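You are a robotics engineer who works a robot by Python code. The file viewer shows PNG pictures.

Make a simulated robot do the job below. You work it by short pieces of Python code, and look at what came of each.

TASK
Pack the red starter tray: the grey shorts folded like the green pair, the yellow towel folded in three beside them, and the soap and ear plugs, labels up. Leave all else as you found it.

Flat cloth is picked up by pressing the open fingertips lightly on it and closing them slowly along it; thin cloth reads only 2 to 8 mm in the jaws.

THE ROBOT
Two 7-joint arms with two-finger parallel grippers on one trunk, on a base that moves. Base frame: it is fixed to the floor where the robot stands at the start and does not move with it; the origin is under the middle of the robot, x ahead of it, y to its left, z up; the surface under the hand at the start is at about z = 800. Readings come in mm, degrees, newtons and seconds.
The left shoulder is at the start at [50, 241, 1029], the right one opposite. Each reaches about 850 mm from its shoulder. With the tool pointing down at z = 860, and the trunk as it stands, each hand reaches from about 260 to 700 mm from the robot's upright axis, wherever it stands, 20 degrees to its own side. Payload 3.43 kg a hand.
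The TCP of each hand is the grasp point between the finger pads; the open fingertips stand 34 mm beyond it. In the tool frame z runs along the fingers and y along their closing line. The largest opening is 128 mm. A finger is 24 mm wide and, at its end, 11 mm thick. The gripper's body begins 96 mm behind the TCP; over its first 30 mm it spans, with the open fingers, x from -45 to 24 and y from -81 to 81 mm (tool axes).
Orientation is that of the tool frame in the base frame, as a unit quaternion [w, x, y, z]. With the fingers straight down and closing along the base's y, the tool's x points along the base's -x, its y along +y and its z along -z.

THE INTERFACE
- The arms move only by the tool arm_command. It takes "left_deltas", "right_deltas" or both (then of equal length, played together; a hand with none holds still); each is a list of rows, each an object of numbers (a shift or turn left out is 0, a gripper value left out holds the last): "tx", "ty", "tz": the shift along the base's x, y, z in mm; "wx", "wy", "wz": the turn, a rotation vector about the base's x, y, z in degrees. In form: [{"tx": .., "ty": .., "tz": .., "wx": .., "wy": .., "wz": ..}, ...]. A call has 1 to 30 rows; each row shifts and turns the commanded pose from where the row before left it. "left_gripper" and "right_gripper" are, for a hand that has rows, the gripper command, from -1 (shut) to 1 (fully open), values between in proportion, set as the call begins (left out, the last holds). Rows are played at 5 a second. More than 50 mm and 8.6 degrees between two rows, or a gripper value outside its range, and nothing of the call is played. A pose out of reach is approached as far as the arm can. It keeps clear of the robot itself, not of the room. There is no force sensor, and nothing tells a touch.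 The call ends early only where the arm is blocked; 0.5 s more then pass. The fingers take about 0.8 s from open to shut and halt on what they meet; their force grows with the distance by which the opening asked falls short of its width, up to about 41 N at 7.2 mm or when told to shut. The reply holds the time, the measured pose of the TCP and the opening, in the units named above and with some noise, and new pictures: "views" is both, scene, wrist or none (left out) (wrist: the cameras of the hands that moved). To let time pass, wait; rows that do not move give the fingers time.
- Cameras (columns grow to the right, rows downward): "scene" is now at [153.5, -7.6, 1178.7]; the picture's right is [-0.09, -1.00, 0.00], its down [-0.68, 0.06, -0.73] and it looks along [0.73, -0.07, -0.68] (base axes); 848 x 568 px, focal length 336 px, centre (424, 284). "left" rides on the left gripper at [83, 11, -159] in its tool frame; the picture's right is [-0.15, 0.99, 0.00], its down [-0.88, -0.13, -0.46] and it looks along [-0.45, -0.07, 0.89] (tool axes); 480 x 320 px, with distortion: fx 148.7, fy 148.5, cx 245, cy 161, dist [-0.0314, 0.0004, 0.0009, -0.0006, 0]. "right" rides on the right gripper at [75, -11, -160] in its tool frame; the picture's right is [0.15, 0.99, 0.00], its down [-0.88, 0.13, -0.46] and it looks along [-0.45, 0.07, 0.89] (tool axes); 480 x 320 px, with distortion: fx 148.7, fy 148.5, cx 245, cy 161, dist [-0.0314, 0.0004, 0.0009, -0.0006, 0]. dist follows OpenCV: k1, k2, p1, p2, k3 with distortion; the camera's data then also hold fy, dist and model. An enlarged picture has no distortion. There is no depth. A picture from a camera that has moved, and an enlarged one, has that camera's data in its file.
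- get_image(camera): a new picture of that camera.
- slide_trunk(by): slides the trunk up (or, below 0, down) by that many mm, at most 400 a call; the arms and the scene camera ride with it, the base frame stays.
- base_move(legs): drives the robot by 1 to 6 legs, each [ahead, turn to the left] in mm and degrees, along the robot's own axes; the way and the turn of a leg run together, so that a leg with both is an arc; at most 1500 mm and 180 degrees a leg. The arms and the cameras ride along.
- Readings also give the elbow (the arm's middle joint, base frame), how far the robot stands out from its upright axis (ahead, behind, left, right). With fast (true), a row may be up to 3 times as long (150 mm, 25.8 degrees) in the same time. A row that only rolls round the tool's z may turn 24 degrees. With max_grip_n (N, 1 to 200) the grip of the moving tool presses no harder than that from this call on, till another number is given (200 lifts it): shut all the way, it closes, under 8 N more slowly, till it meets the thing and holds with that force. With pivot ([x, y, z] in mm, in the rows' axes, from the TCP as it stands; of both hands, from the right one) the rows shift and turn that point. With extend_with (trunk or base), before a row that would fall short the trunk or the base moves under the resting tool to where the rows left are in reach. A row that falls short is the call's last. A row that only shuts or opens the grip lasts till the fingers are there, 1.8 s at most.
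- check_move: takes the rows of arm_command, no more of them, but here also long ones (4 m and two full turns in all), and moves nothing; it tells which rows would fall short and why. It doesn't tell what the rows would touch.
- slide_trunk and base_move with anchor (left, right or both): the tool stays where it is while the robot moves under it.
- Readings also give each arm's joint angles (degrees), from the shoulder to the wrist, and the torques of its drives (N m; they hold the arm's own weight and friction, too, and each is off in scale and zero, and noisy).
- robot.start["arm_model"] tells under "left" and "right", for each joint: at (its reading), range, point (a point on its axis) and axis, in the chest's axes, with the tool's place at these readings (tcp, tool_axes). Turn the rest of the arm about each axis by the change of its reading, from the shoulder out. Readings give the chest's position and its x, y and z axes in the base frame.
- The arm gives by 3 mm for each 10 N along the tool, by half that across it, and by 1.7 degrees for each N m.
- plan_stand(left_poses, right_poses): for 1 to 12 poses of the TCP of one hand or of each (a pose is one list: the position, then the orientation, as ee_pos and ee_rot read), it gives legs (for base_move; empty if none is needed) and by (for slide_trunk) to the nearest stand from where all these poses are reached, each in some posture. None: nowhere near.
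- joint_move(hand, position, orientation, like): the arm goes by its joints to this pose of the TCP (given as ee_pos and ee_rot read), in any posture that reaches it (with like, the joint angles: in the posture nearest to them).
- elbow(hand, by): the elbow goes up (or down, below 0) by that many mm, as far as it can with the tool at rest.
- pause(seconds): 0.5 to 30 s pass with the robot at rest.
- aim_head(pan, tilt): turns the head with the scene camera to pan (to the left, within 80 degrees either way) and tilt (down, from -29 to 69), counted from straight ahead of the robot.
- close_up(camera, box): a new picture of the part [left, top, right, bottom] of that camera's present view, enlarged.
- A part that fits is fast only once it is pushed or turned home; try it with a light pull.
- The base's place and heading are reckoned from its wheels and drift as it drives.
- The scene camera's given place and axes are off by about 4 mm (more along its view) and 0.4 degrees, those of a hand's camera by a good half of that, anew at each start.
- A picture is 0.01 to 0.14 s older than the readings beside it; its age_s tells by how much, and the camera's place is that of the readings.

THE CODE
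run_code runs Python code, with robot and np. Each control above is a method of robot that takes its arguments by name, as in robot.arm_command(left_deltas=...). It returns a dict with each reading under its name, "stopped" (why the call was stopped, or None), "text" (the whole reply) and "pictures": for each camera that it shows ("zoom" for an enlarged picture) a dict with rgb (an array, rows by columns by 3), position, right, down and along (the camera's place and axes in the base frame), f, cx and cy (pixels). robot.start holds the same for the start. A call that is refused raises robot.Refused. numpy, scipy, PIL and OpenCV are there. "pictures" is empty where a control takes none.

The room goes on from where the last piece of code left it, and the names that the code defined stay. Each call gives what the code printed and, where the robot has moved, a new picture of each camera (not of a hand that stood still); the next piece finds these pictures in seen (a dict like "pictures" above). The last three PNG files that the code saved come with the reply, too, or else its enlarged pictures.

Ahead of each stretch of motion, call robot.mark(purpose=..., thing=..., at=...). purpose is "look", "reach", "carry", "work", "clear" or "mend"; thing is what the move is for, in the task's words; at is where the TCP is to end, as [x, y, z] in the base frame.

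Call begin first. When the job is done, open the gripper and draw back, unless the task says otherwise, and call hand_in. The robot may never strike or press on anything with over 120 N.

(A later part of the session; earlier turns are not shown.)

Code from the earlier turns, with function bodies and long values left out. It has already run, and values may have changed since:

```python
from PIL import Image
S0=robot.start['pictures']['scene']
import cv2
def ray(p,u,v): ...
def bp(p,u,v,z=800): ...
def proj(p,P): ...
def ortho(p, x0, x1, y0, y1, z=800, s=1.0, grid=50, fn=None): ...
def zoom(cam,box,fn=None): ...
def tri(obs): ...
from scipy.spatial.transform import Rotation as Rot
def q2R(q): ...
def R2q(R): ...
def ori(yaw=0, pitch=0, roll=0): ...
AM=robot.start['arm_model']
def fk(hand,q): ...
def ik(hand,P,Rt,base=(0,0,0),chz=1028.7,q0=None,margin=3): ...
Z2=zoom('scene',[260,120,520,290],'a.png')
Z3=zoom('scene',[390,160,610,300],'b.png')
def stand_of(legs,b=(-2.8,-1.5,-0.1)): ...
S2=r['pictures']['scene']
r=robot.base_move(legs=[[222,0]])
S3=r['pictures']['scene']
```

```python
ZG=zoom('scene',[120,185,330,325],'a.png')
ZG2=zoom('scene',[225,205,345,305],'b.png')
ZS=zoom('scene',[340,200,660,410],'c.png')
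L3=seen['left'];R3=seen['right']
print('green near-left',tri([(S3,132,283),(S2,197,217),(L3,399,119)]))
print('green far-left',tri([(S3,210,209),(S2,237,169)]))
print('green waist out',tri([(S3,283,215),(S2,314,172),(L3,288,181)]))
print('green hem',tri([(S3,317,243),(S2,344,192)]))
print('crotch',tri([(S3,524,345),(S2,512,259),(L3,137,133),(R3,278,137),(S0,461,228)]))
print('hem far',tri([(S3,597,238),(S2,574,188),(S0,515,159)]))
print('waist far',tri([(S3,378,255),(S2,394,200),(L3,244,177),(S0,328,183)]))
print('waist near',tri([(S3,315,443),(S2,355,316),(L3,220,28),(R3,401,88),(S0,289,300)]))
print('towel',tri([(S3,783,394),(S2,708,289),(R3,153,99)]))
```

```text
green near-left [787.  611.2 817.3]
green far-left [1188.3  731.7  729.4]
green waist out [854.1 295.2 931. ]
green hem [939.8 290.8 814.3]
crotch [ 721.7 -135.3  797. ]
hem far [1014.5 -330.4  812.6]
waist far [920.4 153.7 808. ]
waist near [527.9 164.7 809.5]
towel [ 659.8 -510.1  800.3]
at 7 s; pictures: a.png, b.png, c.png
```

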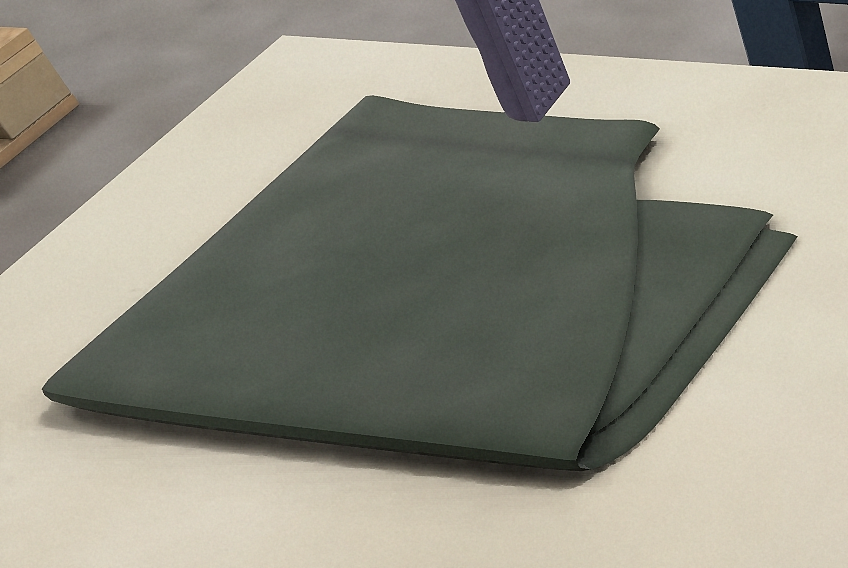

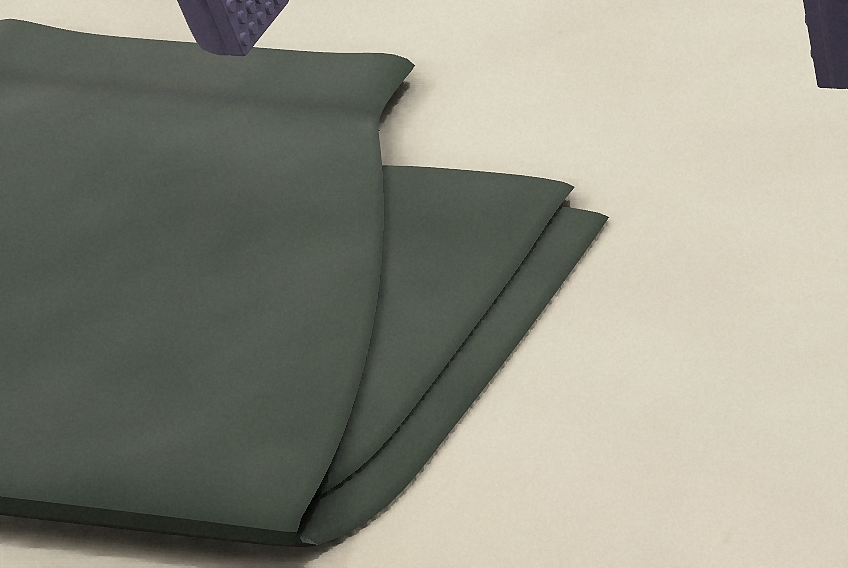

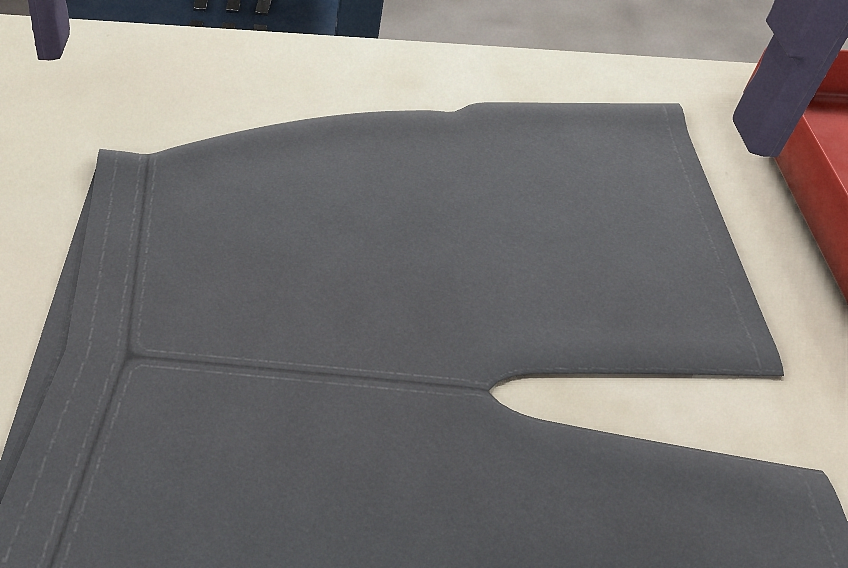

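```python
from scipy.spatial.transform import Slerp
from scipy.interpolate import PchipInterpolator, CubicSpline
CMD={}; LAST=[r]
def sync(r,hands=('left','right')):
    for h in hands: CMD[h]=(np.array(r[h+'_ee_pos'],float),q2R(r[h+'_ee_rot']))
sync(r)
def gv(mm): return float(np.clip(2*mm/128-1,-1,1))
def path(h,wps,n,ease=True):
    # smooth path through waypoints [(P,R)], n poses, even by length
    Ps=[CMD[h][0]]+[np.array(w[0],float) for w in wps]; Rs=[CMD[h][1]]
    for w in wps: Rs.append(w[1] if w[1] is not None else Rs[-1])
    d=[max(np.linalg.norm(Ps[i+1]-Ps[i]),4*np.degrees((Rs[i+1]*Rs[i].inv()).magnitude()),1e-3) for i in range(len(wps))]
    s=np.r_[0,np.cumsum(d)]; s/=s[-1]
    t=np.arange(1,n+1)/n
    if ease: t=0.55*t+0.45*(0.5-0.5*np.cos(np.pi*t))
    t=np.clip(t,0,1)
    P=PchipInterpolator(s,np.array(Ps))(t); R=Slerp(s,Rot.concatenate(Rs))(t)
    return [(P[i],R[i]) for i in range(n)]
def rows_of(h,poses):
    p,R=CMD[h]; out=[]
    for P,Q in poses:
        d=np.array(P)-p; w=np.degrees((Q*R.inv()).as_rotvec())
        out.append(dict(tx=float(d[0]),ty=float(d[1]),tz=float(d[2]),wx=float(w[0]),wy=float(w[1]),wz=float(w[2]))); p,R=np.array(P),Q
    return out
def show(r):
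    for h in ('left','right'):
        e=np.array(r[h+'_ee_pos'])-CMD[h][0]
        print(h,np.array(r[h+'_ee_pos']),'err',e,'rot err %.1f'%np.degrees((q2R(r[h+'_ee_rot'])*CMD[h][1].inv()).magnitude()),'gap',r[h+'_finger_gap'],'q',np.round(r[h+'_joint angles']),'tq',r[h+'_joint torques'][:4])
    print('t',r['clock'],'base',r['robot x, y, heading'],'chest',r['chest position'],'stopped',r['stopped'])
def play(L=None,R=None,gl=None,gr=None,check=False,quiet=False,**kw):
    a={}
    if L is not None: a['left_deltas']=rows_of('left',L)
    if R is not None: a['right_deltas']=rows_of('right',R)
    if check:
        c=robot.check_move(**a); print(c['text']); 
        for k,v in a.items(): print(k,'max step',max(np.linalg.norm([x['tx'],x['ty'],x['tz']]) for x in v),max(np.linalg.norm([x['wx'],x['wy'],x['wz']]) for x in v))
        return c
    if gl is not None: a['left_gripper']=gv(gl)
    if gr is not None: a['right_gripper']=gv(gr)
    r=robot.arm_command(**a,**kw); LAST[0]=r
    if L is not None: CMD['left']=(np.array(L[-1][0],float),L[-1][1])
    if R is not None: CMD['right']=(np.array(R[-1][0],float),R[-1][1])
    if r['stopped']: print('STOPPED',r['text']); sync(r)
    if not quiet: show(r)
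    return r
def move(L=None,R=None,n=10,ease=True,**kw):
    return play(None if L is None else path('left',L,n,ease),None if R is None else path('right',R,n,ease),**kw)
def tcp_for(c,R):
    # TCP so that the lowest edge of the fingertips is at c
    M=R.as_matrix(); s=-np.sign(M[2,0]) if abs(M[2,0])>0.05 else 0
    return np.array(c,float)-34*M[:,2]-12*s*M[:,0]
OL=ori(-2,30); OR=ori(-2,35)
gL=tcp_for([900,105,800],OL); gR=tcp_for([990,-280,800],OR); print(gL,gR)
move([(gL+[-25,0,110],OL),(gL+[0,0,45],OL)],[(gR+[-45,0,115],OR),(gR+[0,0,45],OR)],n=14,check=True)
move([(gL,OL)],[(gR,OR)],n=14,check=True)
```

```text
[893.4 104.6 835.4] [ 980.3 -280.4  834.7]
every row is in reach
left_deltas max step 24.024000293570055 3.623411447843708
right_deltas max step 33.95054931537477 3.9998219344399124
every row is in reach
left_deltas max step 26.15465669075442 2.687086041624377
right_deltas max step 35.748594694885355 3.131744833214674
at 7 s; pictures: scene
```

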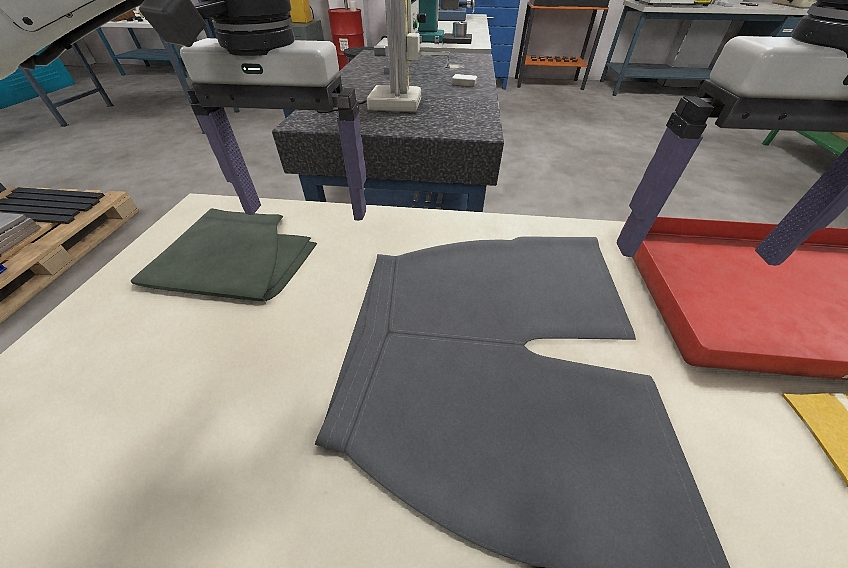

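```python
robot.mark(purpose='reach',thing='grey shorts',at=[980,-280,835])
r=move([(gL+[-25,0,110],OL),(gL+[0,0,40],OL)],[(gR+[-45,0,115],OR),(gR+[0,0,40],OR)],n=13,gl=66,gr=66,views='both')
P4=r['pictures']
zl=zoom('left',[125,70,365,230],'a.png'); zr=zoom('right',[125,70,365,230],'b.png')
o1=ortho(P4['left'],700,1100,-50,700,z=805,s=1.2); o2=ortho(P4['right'],700,1100,-600,150,z=805,s=1.2)
Image.fromarray(np.vstack([o1,o2])).save('c.png')
```

```text
left [893.5 104.7 875. ] err [ 0.1  0.1 -0.4] rot err 0.2 gap 66.2 q [  87.   19.  -94.   70. -116.   66. -124.] tq [15.32, 0.36, 8.33, 1.31]
right [ 980.  -280.   874.9] err [-0.3  0.4  0.2] rot err 0.3 gap 66.4 q [  84.   27.  -91.   46. -106.   52. -153.] tq [18.07, 0.49, 3.98, 0.31]
t 9.8 base [223.8, 0.0, 0.2] chest [223.1, -0.7, 1129.7] stopped None
at 10 s; pictures: scene, right, left, a.png, b.png, c.png
```

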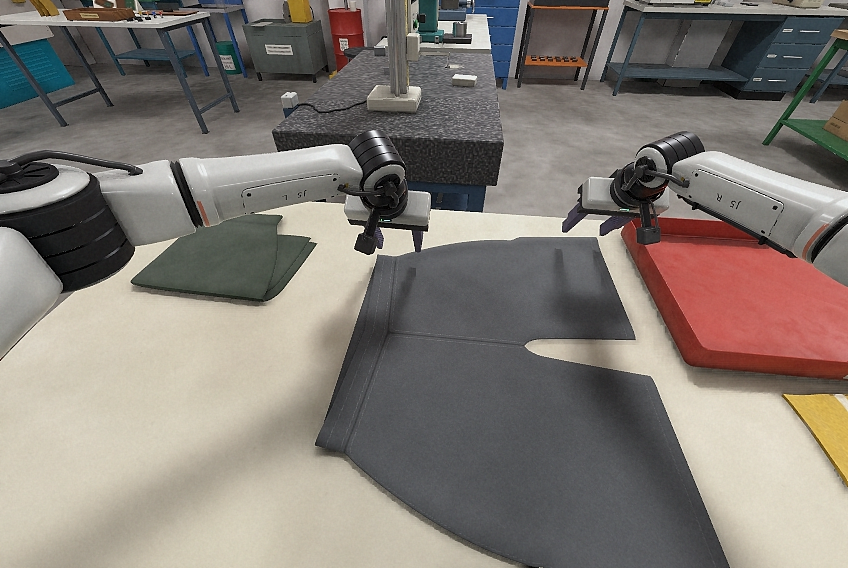

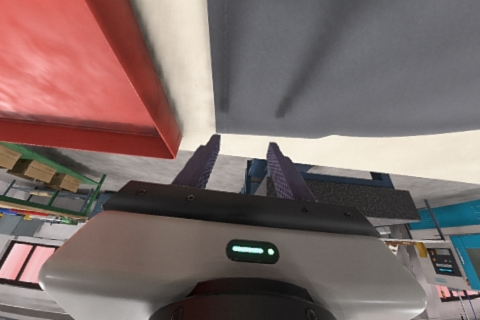

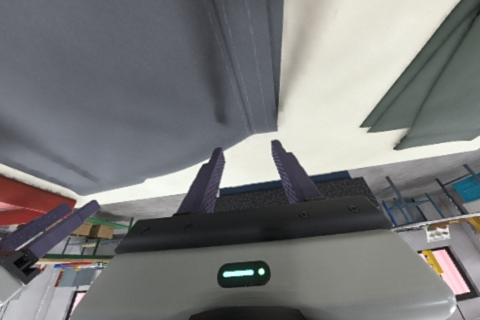

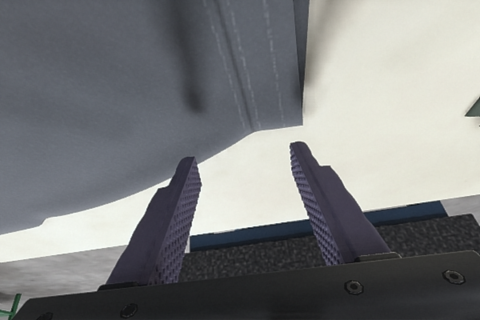

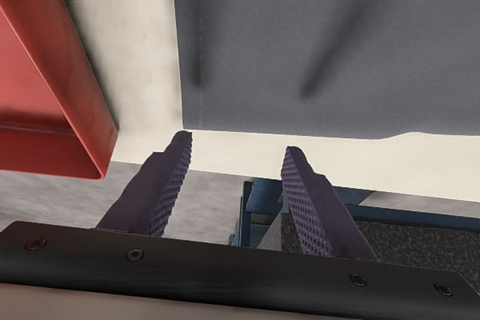

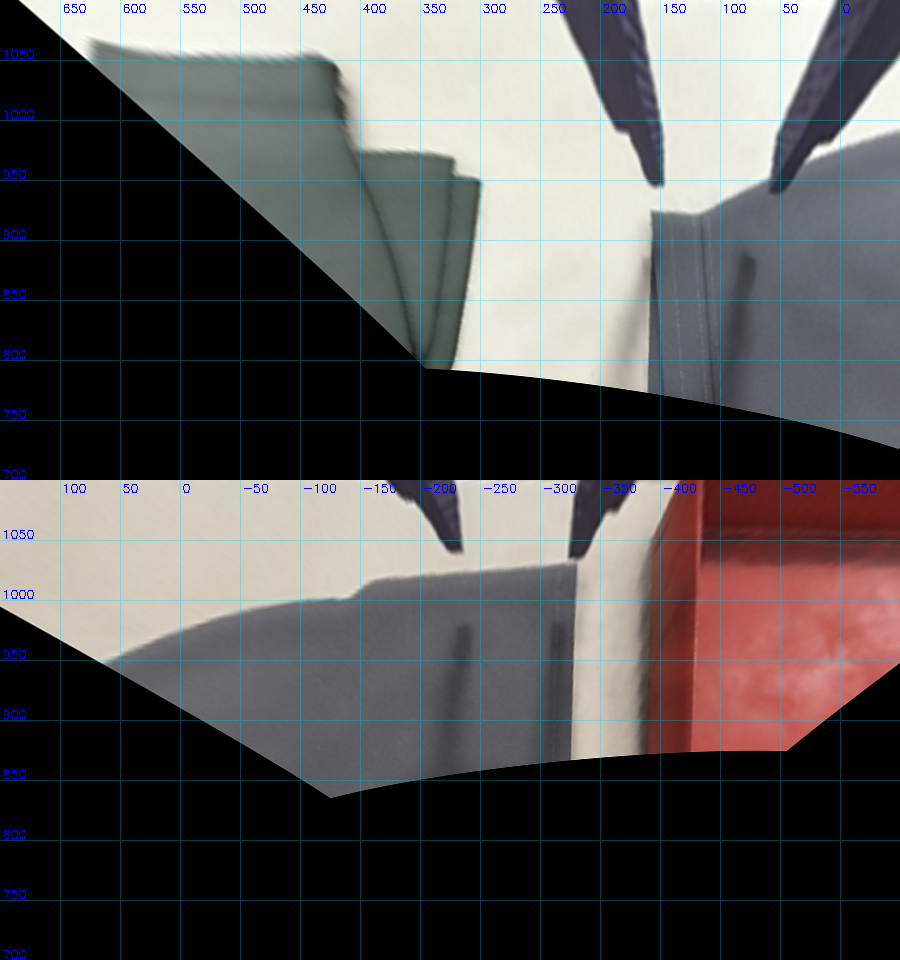

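```python
def trir(obs):
    P=tri(obs); return P,[np.round(proj(p,P)[0]-[u,v],1).tolist() for p,u,v in obs]
print('waist far',trir([(ZS,99,150),(zl,303,125)]))
print('seam far',trir([(ZS,151,155),(zl,255,132)]))
print('hem far',trir([(ZS,683,105),(zr,184,129)]))
print('notch',trir([(ZS,452,112),(zr,378,140),(zl,40,225)]))
print('green low hem',trir([(ZG2,608,217),(P4['left'],361,126)]))
print('green up hem',trir([(ZG2,574,187),(P4['left'],367,133)]))
print('green waist',trir([(ZG2,415,66),(P4['left'],393,149)]))
for nm,(u,v) in dict(spine_l=(43,390),spine_r=(582,466),waist_l=(368,96)).items(): print(nm,bp(ZG,u,v,815),bp(ZG,u,v,822))
```

```text
waist far (array([978.8, 170.3, 757.4]), [[-0.5, 0.6], [-0.3, 0.6]])
seam far (array([956.8, 118.4, 774.6]), [[-0.0, 0.0], [0.0, 0.0]])
hem far (array([ 999.7, -323.6,  827.4]), [[0.1, -2.8], [-0.1, -3.0]])
notch (array([1020.3, -150.8,  798.5]), [[10.7, -7.5], [6.6, -3.7], [5.1, -3.8]])
green low hem (array([931.8, 287.3, 819.8]), [[-0.2, 2.4], [0.1, 0.6]])
green up hem (array([952.4, 307.7, 818.6]), [[-0.0, -0.5], [0.0, -0.1]])
green waist (array([1030.9,  404.1,  815.3]), [[-1.0, 2.7], [-0.1, 0.6]])
spine_l [791.2 617.8 815. ] [784.9 608.5 822. ]
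spine_r [765.4 336.8 815. ] [759.5 331.8 822. ]
waist_l [1053.1  598.8  815. ] [1042.8  589.8  822. ]
at 10 s; pictures: none, as the robot has not moved
```

```python
gL=tcp_for([898,106,800],OL); gR=tcp_for([992,-279,800],OR)
r=move([(gL+[0,0,7],OL)],[(gR+[0,0,7],OR)],n=4)
done={'left':False,'right':False}
for k in range(7):
    a={}
    for h,key in (('left','L'),('right','R')):
        if r[h+'_ee_pos'][2]-CMD[h][0][2]>0.9: done[h]=True
        if not done[h]: a[key]=[(CMD[h][0]+[0,0,-2],CMD[h][1])]
    if not a: break
    r=play(**a)
zl=zoom('left',[165,80,325,187],'a.png'); zr=zoom('right',[165,80,325,187],'b.png')
```

```text
left [891.4 105.4 842.4] err [ 0.  -0.2 -0. ] rot err 0.1 gap 66.2 q [  84.   19.  -96.   69. -118.   63. -123.] tq [15.15, 0.12, 7.82, 1.53]
right [ 982.5 -279.5  841.4] err [ 0.2 -0.1 -0.3] rot err 0.1 gap 66.4 q [  81.   24.  -91.   42. -106.   48. -154.] tq [17.96, 0.38, 3.88, 0.17]
t 11.1 base [223.8, 0.0, 0.2] chest [223.2, -0.7, 1129.7] stopped None
left [891.4 105.6 841. ] err [0.  0.  0.6] rot err 0.1 gap 66.2 q [  84.   19.  -96.   69. -118.   63. -123.] tq [15.02, 0.03, 8.18, 0.81]
right [ 982.7 -279.6  840.1] err [ 0.4 -0.2  0.4] rot err 0.1 gap 66.4 q [  81.   24.  -91.   42. -106.   48. -154.] tq [17.03, -0.29, 3.98, 0.3]
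t 11.7 base [223.8, 0.0, 0.2] chest [223.2, -0.7, 1129.7] stopped None
left [891.5 105.6 839.3] err [0.1 0.  0.9] rot err 0.1 gap 66.2 q [  84.   19.  -96.   69. -119.   63. -123.] tq [14.72, 0.25, 7.96, 1.29]
right [ 982.6 -279.6  838.5] err [ 0.3 -0.2  0.8] rot err 0.1 gap 66.4 q [  81.   24.  -91.   42. -106.   48. -154.] tq [16.82, 0.3, 3.04, 0.21]
t 12.1 base [223.8, 0.0, 0.2] chest [223.0, -0.7, 1129.7] stopped None
left [891.4 105.5 838.6] err [ 0.  -0.1  2.2] rot err 0.1 gap 66.2 q [  84.   19.  -96.   69. -119.   63. -123.] tq [13.17, -0.03, 6.74, 1.31]
right [ 982.6 -279.5  837.9] err [ 0.3 -0.1  2.2] rot err 0.1 gap 66.4 q [  80.   24.  -91.   42. -106.   48. -154.] tq [15.41, -0.57, 2.42, -0.14]
t 12.6 base [223.8, 0.0, 0.2] chest [222.7, -0.6, 1129.8] stopped None
at 13 s; pictures: scene, right, left, a.png, b.png
```

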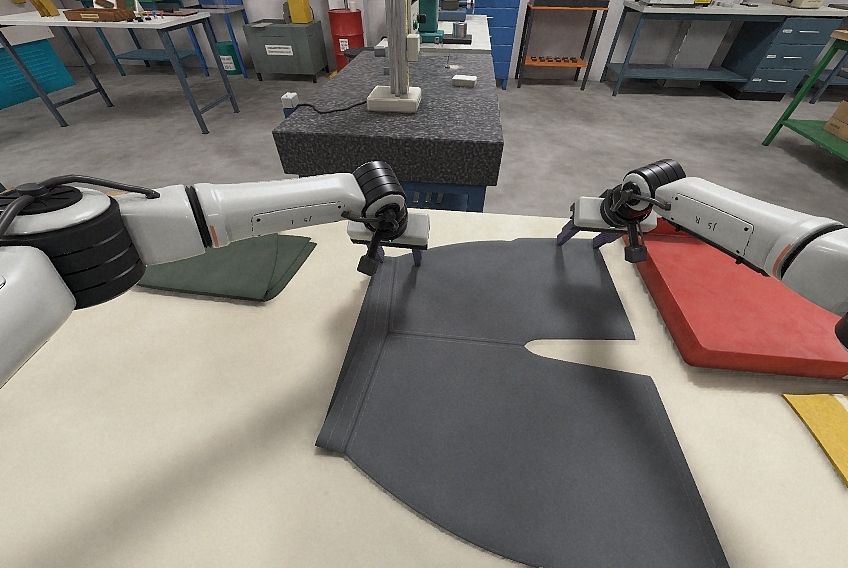

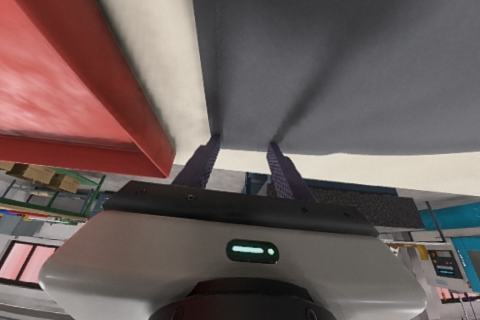

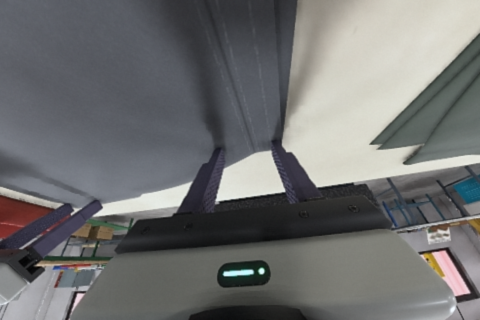

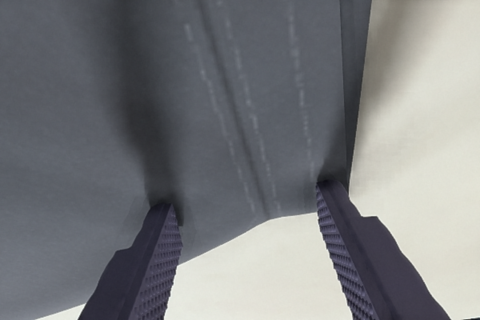

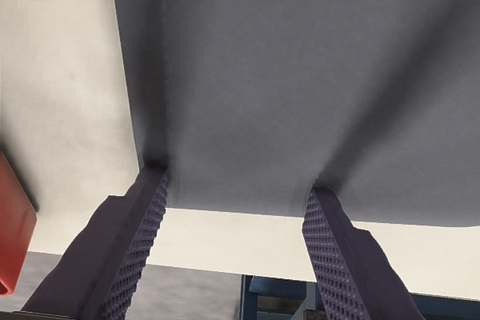

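```python
robot.mark(purpose='work',thing='grey shorts',at=[982,-252,836])
g=66
for g2 in (53,40,27,14,0):
    s=(g-g2)/2*0.85; g=g2
    r=play([(CMD['left'][0]+[0,-s,0],OL)],[(CMD['right'][0]+[0,s,0],OR)],gl=g2,gr=g2,quiet=True)
    print(r['clock'],r['left_finger_gap'],r['right_finger_gap'],r['left_ee_pos'],r['right_ee_pos'])
show(r)
zl=zoom('left',[165,80,325,187],'a.png'); zr=zoom('right',[165,80,325,187],'b.png'); zs=zoom('scene',[340,200,660,410],'c.png')
```

```text
13.7 53.3 51.7 [891.4, 100.5, 838.5] [982.7, -274.2, 837.7]
14.6 38.6 38.9 [891.3, 94.4, 838.6] [982.0, -269.5, 837.5]
15.5 26.0 26.0 [891.1, 89.6, 838.6] [982.5, -263.1, 837.6]
16.3 14.0 13.7 [891.2, 83.6, 838.9] [982.6, -257.1, 837.5]
17.2 9.0 7.4 [891.2, 79.1, 839.1] [982.4, -251.6, 837.5]
left [891.2  79.1 839.1] err [-0.2  1.6  2.7] rot err 0.4 gap 9.0 q [  84.   15.  -96.   67. -119.   63. -121.] tq [13.04, -0.67, 6.69, 1.7]
right [ 982.4 -251.6  837.5] err [ 0.1 -0.2  1.8] rot err 0.3 gap 7.4 q [  81.   22.  -92.   43. -108.   48. -150.] tq [16.34, -0.6, 3.03, -0.24]
t 17.2 base [223.8, 0.0, 0.2] chest [222.4, -0.6, 1129.7] stopped None
at 17 s; pictures: scene, right, left, a.png, b.png, c.png
```

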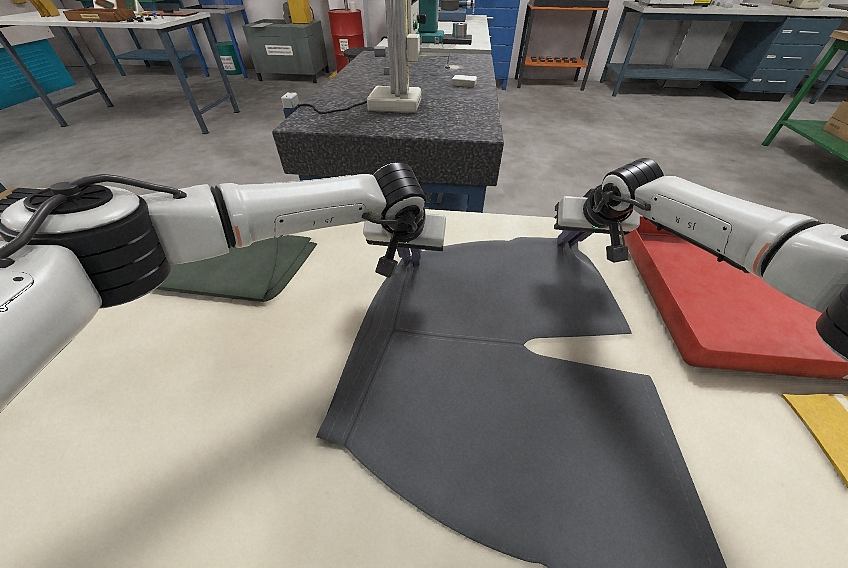

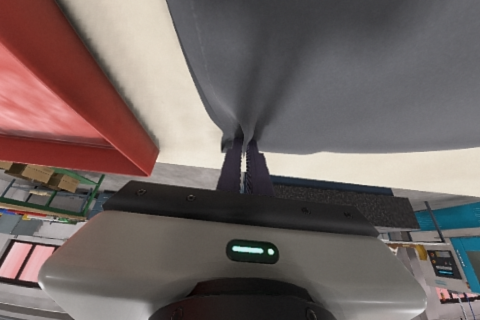

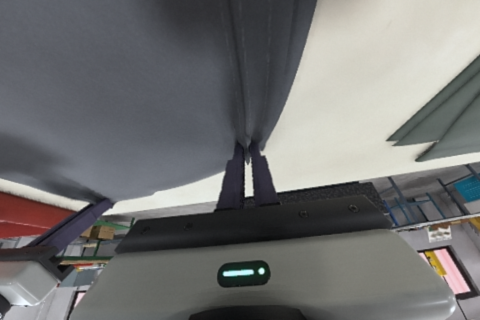

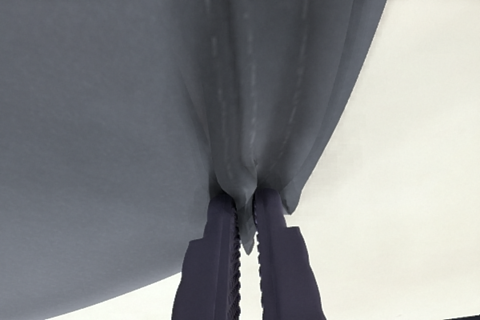

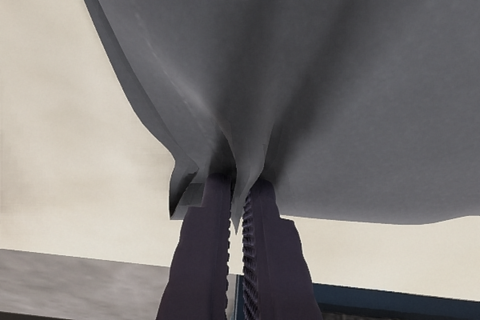

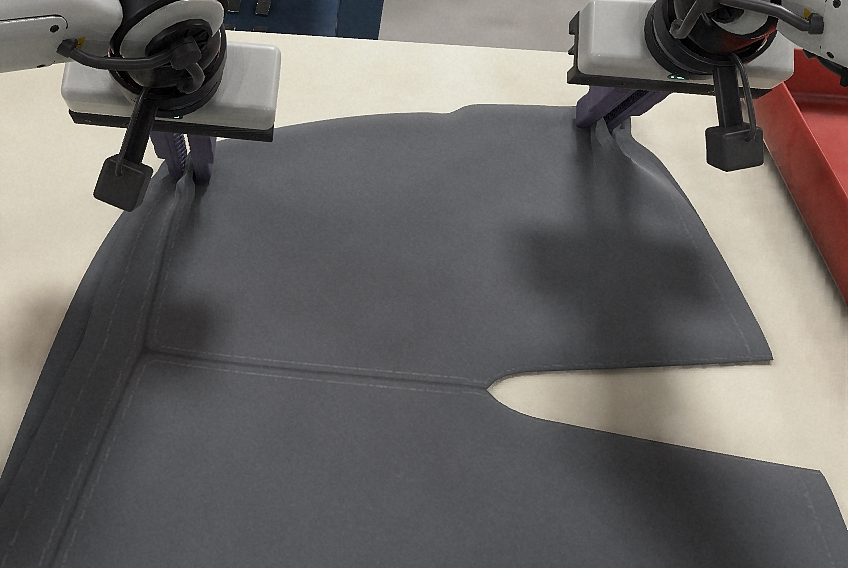

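```python
def tip_of(h):
    P,R=CMD[h]; M=R.as_matrix(); s=-np.sign(M[2,0]) if abs(M[2,0])>0.05 else 0
    return P+34*M[:,2]+12*s*M[:,0]
C0=np.array([720,100,803.]); U=np.array([0.034,1,0]); U/=np.linalg.norm(U); N=np.array([U[1],-U[0],0])
T0={h:tip_of(h) for h in CMD}; T0['left'][1]=79
def arcpose(h,ang,pitch,k=1.0,dz=0):
    d=T0[h]-C0; a=d@U; rad=(d@N)*k
    c=C0+a*U+rad*(np.cos(np.radians(ang))*N+np.sin(np.radians(ang))*np.array([0,0,1]))+[0,0,dz]
    O=ori(-2,pitch); return tcp_for(c,O),O
print(T0,[(T0[h]-C0)@N for h in T0])
for bx in (223,-40,-80):
  for ang,pitch in ((45,38),(90,42),(110,45),(135,47),(175,50)):
    o=[]
    for h in ('left','right'):
        P,O=arcpose(h,ang,pitch); q,e=ik(h,P,O,(bx,0,0),1129,q0=r[h+'_joint angles']); o.append(f'{e:.0f} {np.round(q)}')
    print(bx,ang,o)
```

```text
{'left': array([898.,  79., 801.]), 'right': array([ 992., -251.,  801.])} [np.float64(178.61079278004473), np.float64(283.7683292795277)]
223 45 ['0 [  95.   25.  -92.   94. -122.   77. -109.]', '0 [ 100.   41.  -88.   81. -109.   71. -134.]']
223 90 ['0 [ 101.   31.  -88.  124. -120.   93.  -91.]', '0 [ 111.   61.  -77.  126. -102.   92. -114.]']
223 110 ['0 [  99.   30.  -88.  138. -123.  101.  -78.]', '21 [  89.   59.  -43.  141.  -96.  112. -105.]']
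223 135 ['28 [  97.   17.  -94.  141. -122.  112.  -61.]', '105 [ 167.   59. -124.  141.  -65.   81. -106.]']
223 175 ['24 [  94.   -9. -131.  141. -137.  112.  -22.]', '114 [  63.  132. -144.  141. -142.  -26. -169.]']
-40 45 ['65 [  89.   -9.  -89.    8. -105.   42. -160.]', '103 [  94.    5.  -97.    9.  -90.   38. -169.]']
-40 90 ['0 [  97.   10.  -90.   53. -116.   65. -133.]', '0 [ 106.   29.  -87.   58. -105.   70. -146.]']
-40 110 ['0 [  96.   21.  -92.   80. -124.   70. -116.]', '0 [ 104.   46.  -84.   95. -113.   76. -127.]']
-40 135 ['0 [  92.   28.  -93.  100. -135.   75. -102.]', '0 [  95.   60.  -82.  125. -124.   79. -111.]']
-40 175 ['0 [  76.   30.  -99.  109. -157.   77.  -89.]', '11 [  96.   60. -124.  139. -161.   71.  -78.]']
-80 45 ['97 [  88.   -8.  -94.    8. -101.   36. -160.]', '136 [  93.    4.  -96.    9.  -92.   33. -169.]']
-80 90 ['0 [  96.   -1.  -88.   28. -111.   60. -148.]', '0 [ 105.   18.  -86.   37. -102.   67. -157.]']
-80 110 ['0 [  96.   16.  -92.   67. -122.   65. -123.]', '0 [ 104.   41.  -86.   84. -112.   72. -132.]']
-80 135 ['0 [  92.   25.  -94.   90. -133.   70. -107.]', '0 [  95.   56.  -83.  116. -124.   76. -114.]']
-80 175 ['0 [  77.   28.  -98.  100. -155.   71.  -93.]', '4 [  91.   59. -117.  132. -161.   67.  -81.]']
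at 17 s; pictures: none, as the robot has not moved
```

```python
robot.mark(purpose='work',thing='grey shorts',at=[700,-242,1110])
n=14; t=np.arange(1,n+1)/n; t=0.5*t+0.5*(0.5-0.5*np.cos(np.pi*t))
Lp=[arcpose('left',90*s,30+12*s,k=1-0.04*min(1,3*s),dz=2*s) for s in t]
Rp=[arcpose('right',90*s,35+7*s,k=1-0.03*min(1,3*s),dz=2*s) for s in t]
c=play(Lp,Rp,check=True)
if 'every row' in c['text']:
    r=play(Lp,Rp,views='both')
```

```text
every row is in reach
left_deltas max step 25.07021983496132 1.0961342304403767
right_deltas max step 39.78020957555308 0.6394116344235616
left [ 706.6   85.1 1010.1] err [0.9 0.4 0.3] rot err 0.3 gap 6.0 q [ 102.   32.  -90.  124. -120.   91.  -90.] tq [11.29, -0.17, 8.56, -0.35]
right [ 694.5 -241.8 1113.7] err [-0.1 -0.1  0.2] rot err 0.2 gap 7.0 q [ 114.   61.  -82.  127. -101.   89. -113.] tq [10.15, -2.39, 5.05, -2.44]
t 20.5 base [223.8, 0.0, 0.2] chest [223.4, -0.7, 1128.8] stopped None
at 21 s; pictures: scene, right, left
```

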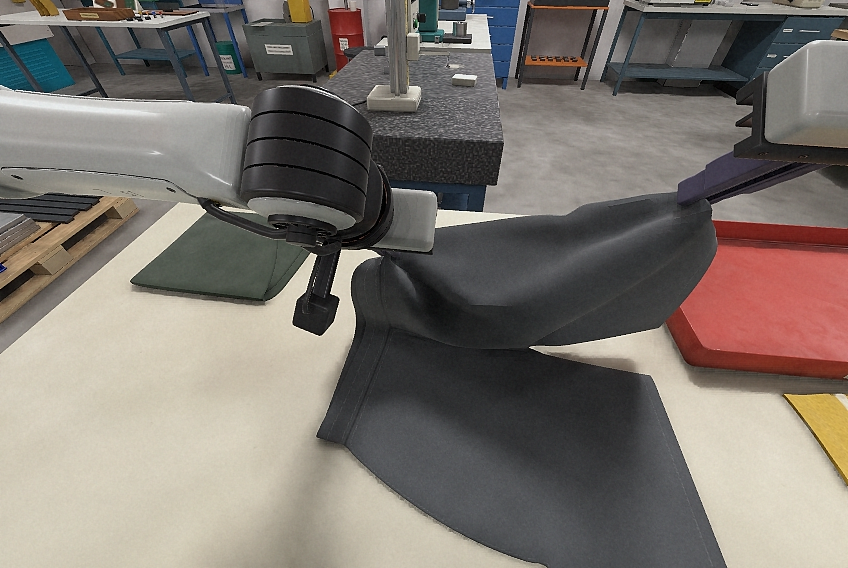

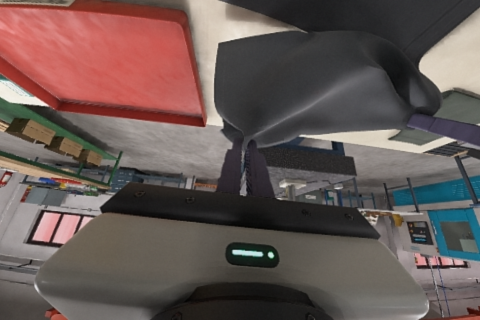

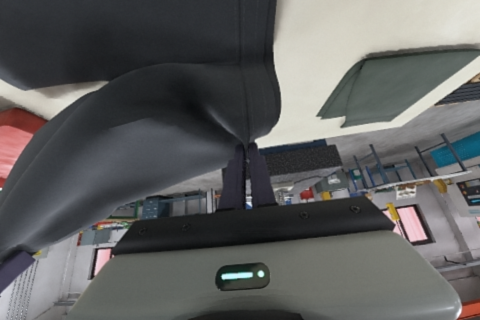

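```python
r=robot.base_move(legs=[[-295,0]],anchor='both'); LAST[0]=r
show(r); print(r['text'][-300:])
S5=r['pictures']['scene']
zs=zoom('scene',[330,150,680,384],'a.png')
```

```text
left [ 702.6   87.  1009.7] err [-3.1  2.3 -0.1] rot err 0.3 gap 6.0 q [  95.    2.  -89.   35. -113.   60. -143.] tq [17.66, 0.42, 5.28, 1.22]
right [ 690.5 -239.4 1113.9] err [-4.1  2.3  0.4] rot err 0.2 gap 7.0 q [ 104.   22.  -86.   44. -104.   67. -154.] tq [17.51, -0.44, 4.18, -0.08]
t 29.5 base [-74.6, 0.2, 0.1] chest [-75.7, 1.5, 1130.2] stopped None
 [260.0, -336.0, 1205.0]
trunk travel left (down, up): [-301.0, 100.0]
robot x, y, heading: [-74.6, 0.2, 0.1]
stands out: [810.0, 280.0, 300.0, 400.0]
chest position: [-75.7, 1.5, 1130.2]
chest axes: [[1.0, -0.0003, 0.0001], [0.0003, 1.0, 0.0001], [-0.0001, -0.0001, 1.0]]
head pan, tilt: [4.9, 45.1]
at 30 s; pictures: scene, right, left, a.png
```

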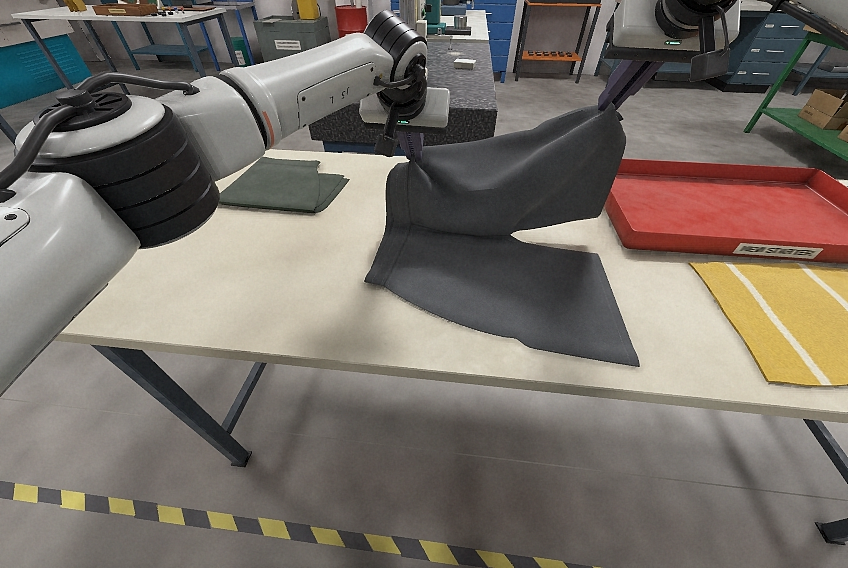

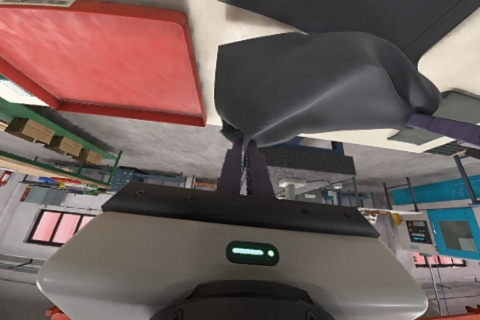

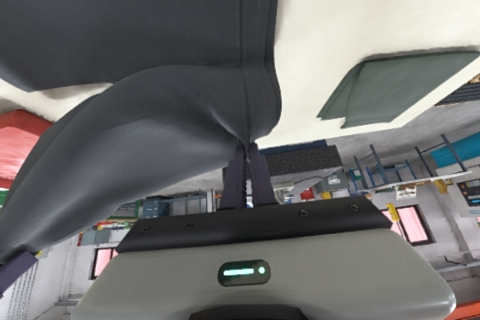

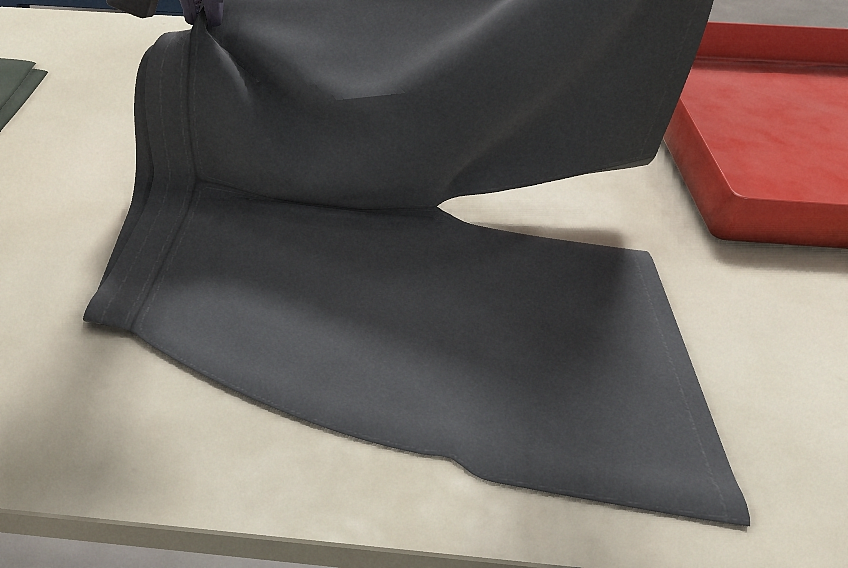

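```python
sync(r)
robot.mark(purpose='work',thing='grey shorts',at=[412,-232,860])
n=14; t=np.arange(1,n+1)/n; t=0.5*t+0.5*(0.5-0.5*np.cos(np.pi*t))
Lp=[arcpose('left',90+74*s,42+20*s,k=0.96,dz=2) for s in t]
Rp=[arcpose('right',90+78*s,42+22*s,k=0.97,dz=2) for s in t]
print(Lp[-1][0],Rp[-1][0])
c=play(Lp,Rp,check=True)
if 'every row' in c['text']:
    r=play(Lp,Rp,views='both')
    S6=r['pictures']['scene']
    zs=zoom('scene',[330,190,680,424],'a.png')
    ortho(zs,350,850,-450,300,z=810,s=1.3,fn='b.png')
```

```text
[530.4  90.3 878.8] [ 414.  -232.6  887.9]
right hand would fall short: row 12, 13, 14 (row 12: joint 5 at its end (1 is at the shoulder); short by 25.0 mm and 2.0 degrees; another posture of the arm reaches the last pose; with extend_with the robot looks for a place from which the rows are in reach)
left_deltas max step 21.36551857079071 1.8268903840672843
right_deltas max step 35.46906627363807 2.0095794224740198
at 30 s; pictures: scene
```

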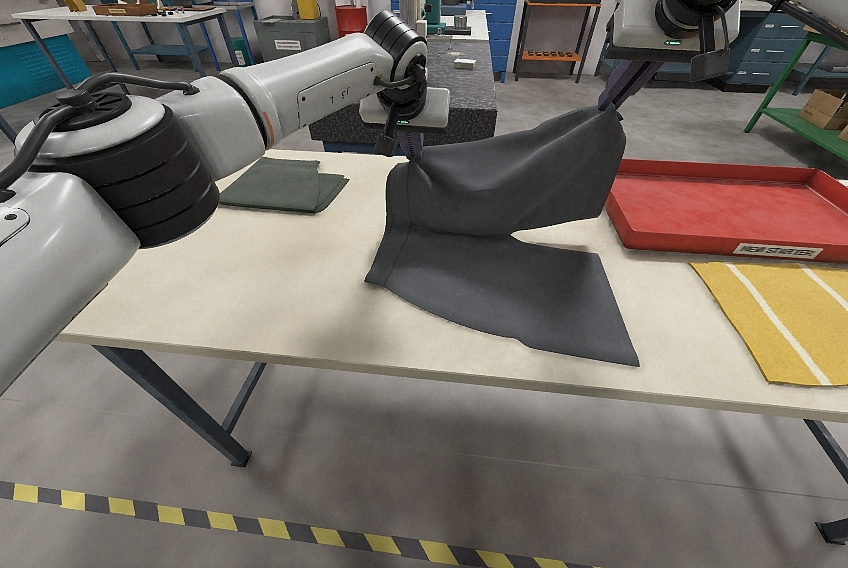

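```python
for pl,pr in ((62,55),(58,50),(55,46),(50,42)):
    Lp=[arcpose('left',90+83*s,42+(pl-42)*s,k=0.96,dz=2) for s in t]
    Rp=[arcpose('right',90+86*s,42+(pr-42)*s,k=0.97,dz=2) for s in t]
    print(pl,pr); c=play(Lp,Rp,check=True)
```

```text
62 55
right hand would fall short: row 13, 14 (row 13: joint 5 at its end (1 is at the shoulder); short by 19.0 mm and 1.0 degrees; another posture of the arm reaches the last pose; with extend_with the robot looks for a place from which the rows are in reach)
left_deltas max step 23.815519918282963 1.8268903840672843
right_deltas max step 38.444178117893 1.1874787496437444
58 50
every row is in reach
left_deltas max step 23.583480858612187 1.4615123072538254
right_deltas max step 38.157989032905284 0.7307561536269279
55 46
every row is in reach
left_deltas max step 23.410069645848978 1.1874787496437444
right_deltas max step 37.93211275186596 0.3653780768134589
50 42
every row is in reach
left_deltas max step 23.123112005851837 0.7307561536269279
right_deltas max step 37.7097585925358 0.17630155227491534
at 30 s; pictures: scene
```

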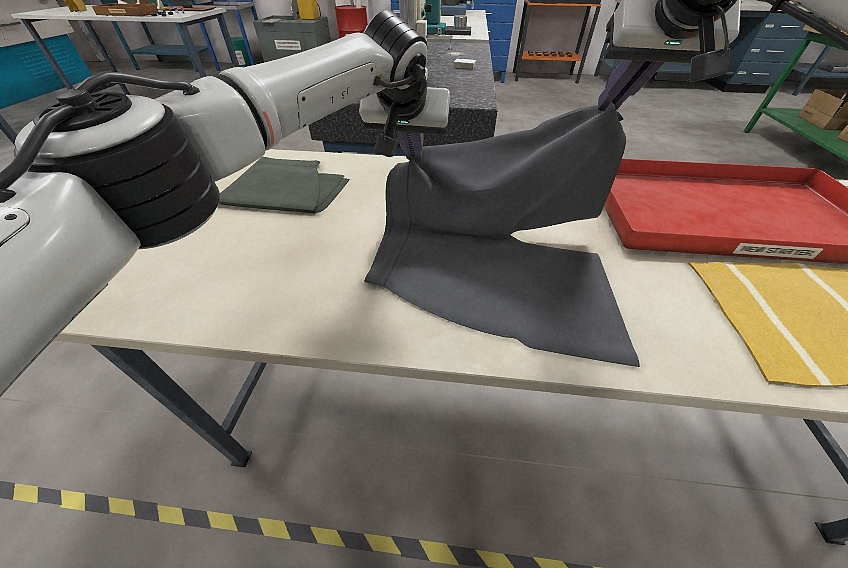

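```python
Lp=[arcpose('left',90+72*s,42+16*s,k=0.96-0.03*s,dz=2) for s in t]
Rp=[arcpose('right',90+77*s,42+8*s,k=0.97-0.03*s,dz=2) for s in t]
r=play(Lp,Rp,views='both')
P6=r['pictures']
zs=zoom('scene',[330,190,680,424],'a.png')
ortho(zs,350,850,-450,300,z=810,s=1.3,fn='b.png');
```

```text
left [539.   89.9 884.6] err [-0.1 -0.1  0.1] rot err 0.1 gap 5.9 q [  84.   27. -104.  102. -160.   72.  -85.] tq [13.38, -0.16, 8.99, 1.6]
right [ 430.2 -232.5  895.7] err [-0.1  0.4 -0.3] rot err 0.2 gap 7.0 q [  84.   62. -102.  132. -155.   69.  -92.] tq [10.14, -0.33, 4.98, 0.93]
t 33.0 base [-74.6, 0.2, 0.1] chest [-75.6, 1.5, 1129.5] stopped None
at 33 s; pictures: scene, right, left, a.png, b.png
```

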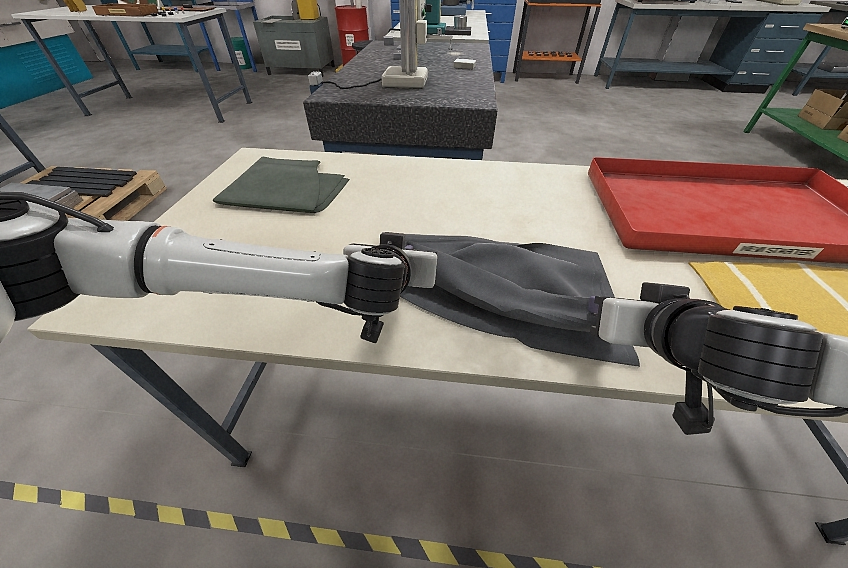

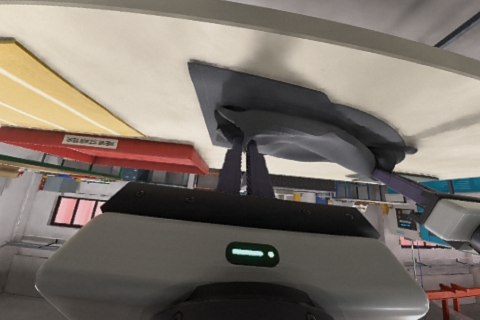

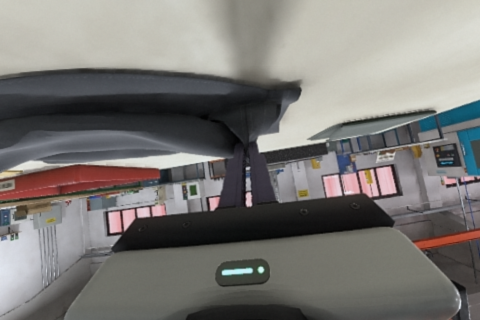

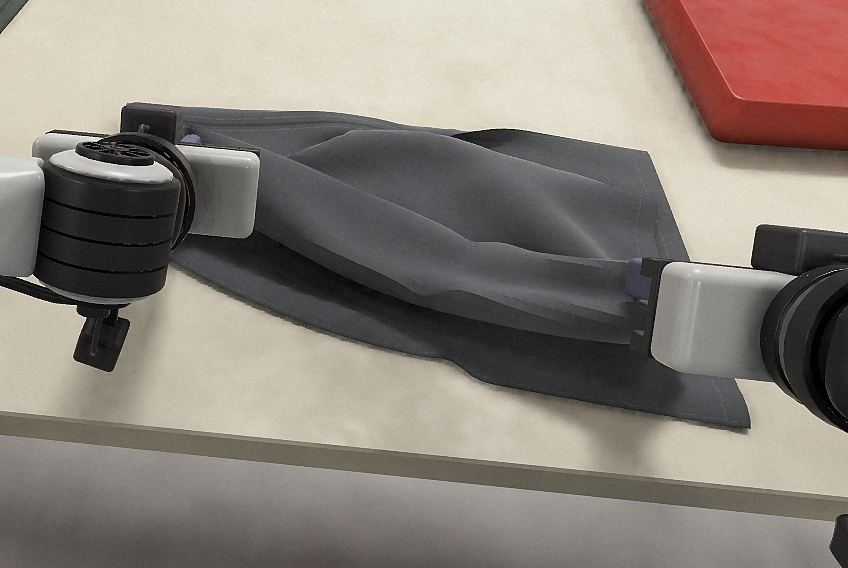

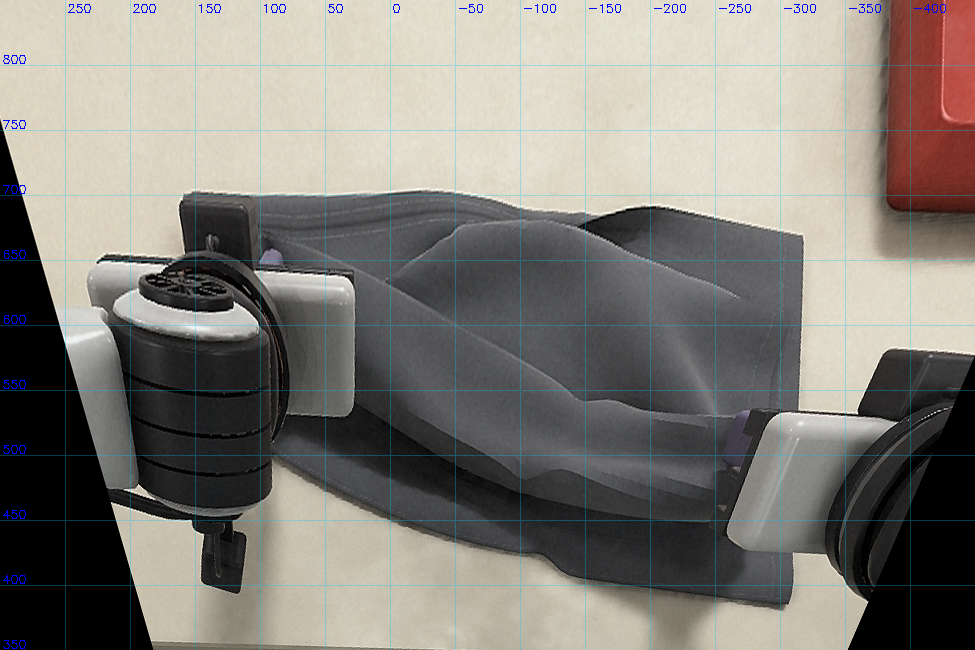

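```python
zs=zoom('scene',[400,210,640,370],'a.png')
zr=zoom('right',[180,40,420,200]); zl=zoom('left',[90,40,330,200])
im=np.vstack([zr['rgb'][::-1,::-1],zl['rgb'][::-1,::-1]]).astype(float)
Image.fromarray(cv2.resize((255*(im/255)**0.6).astype(np.uint8),None,fx=1.7,fy=1.7,interpolation=cv2.INTER_CUBIC)).save('b.png')
def bright(a,g=0.6): return (255*(a/255.)**g).astype(np.uint8)
Image.fromarray(np.clip((zs['rgb'].astype(float)-30)*2.2,0,255).astype(np.uint8)).save('a.png')
```

```text
at 34 s; pictures: b.png, a.png
```

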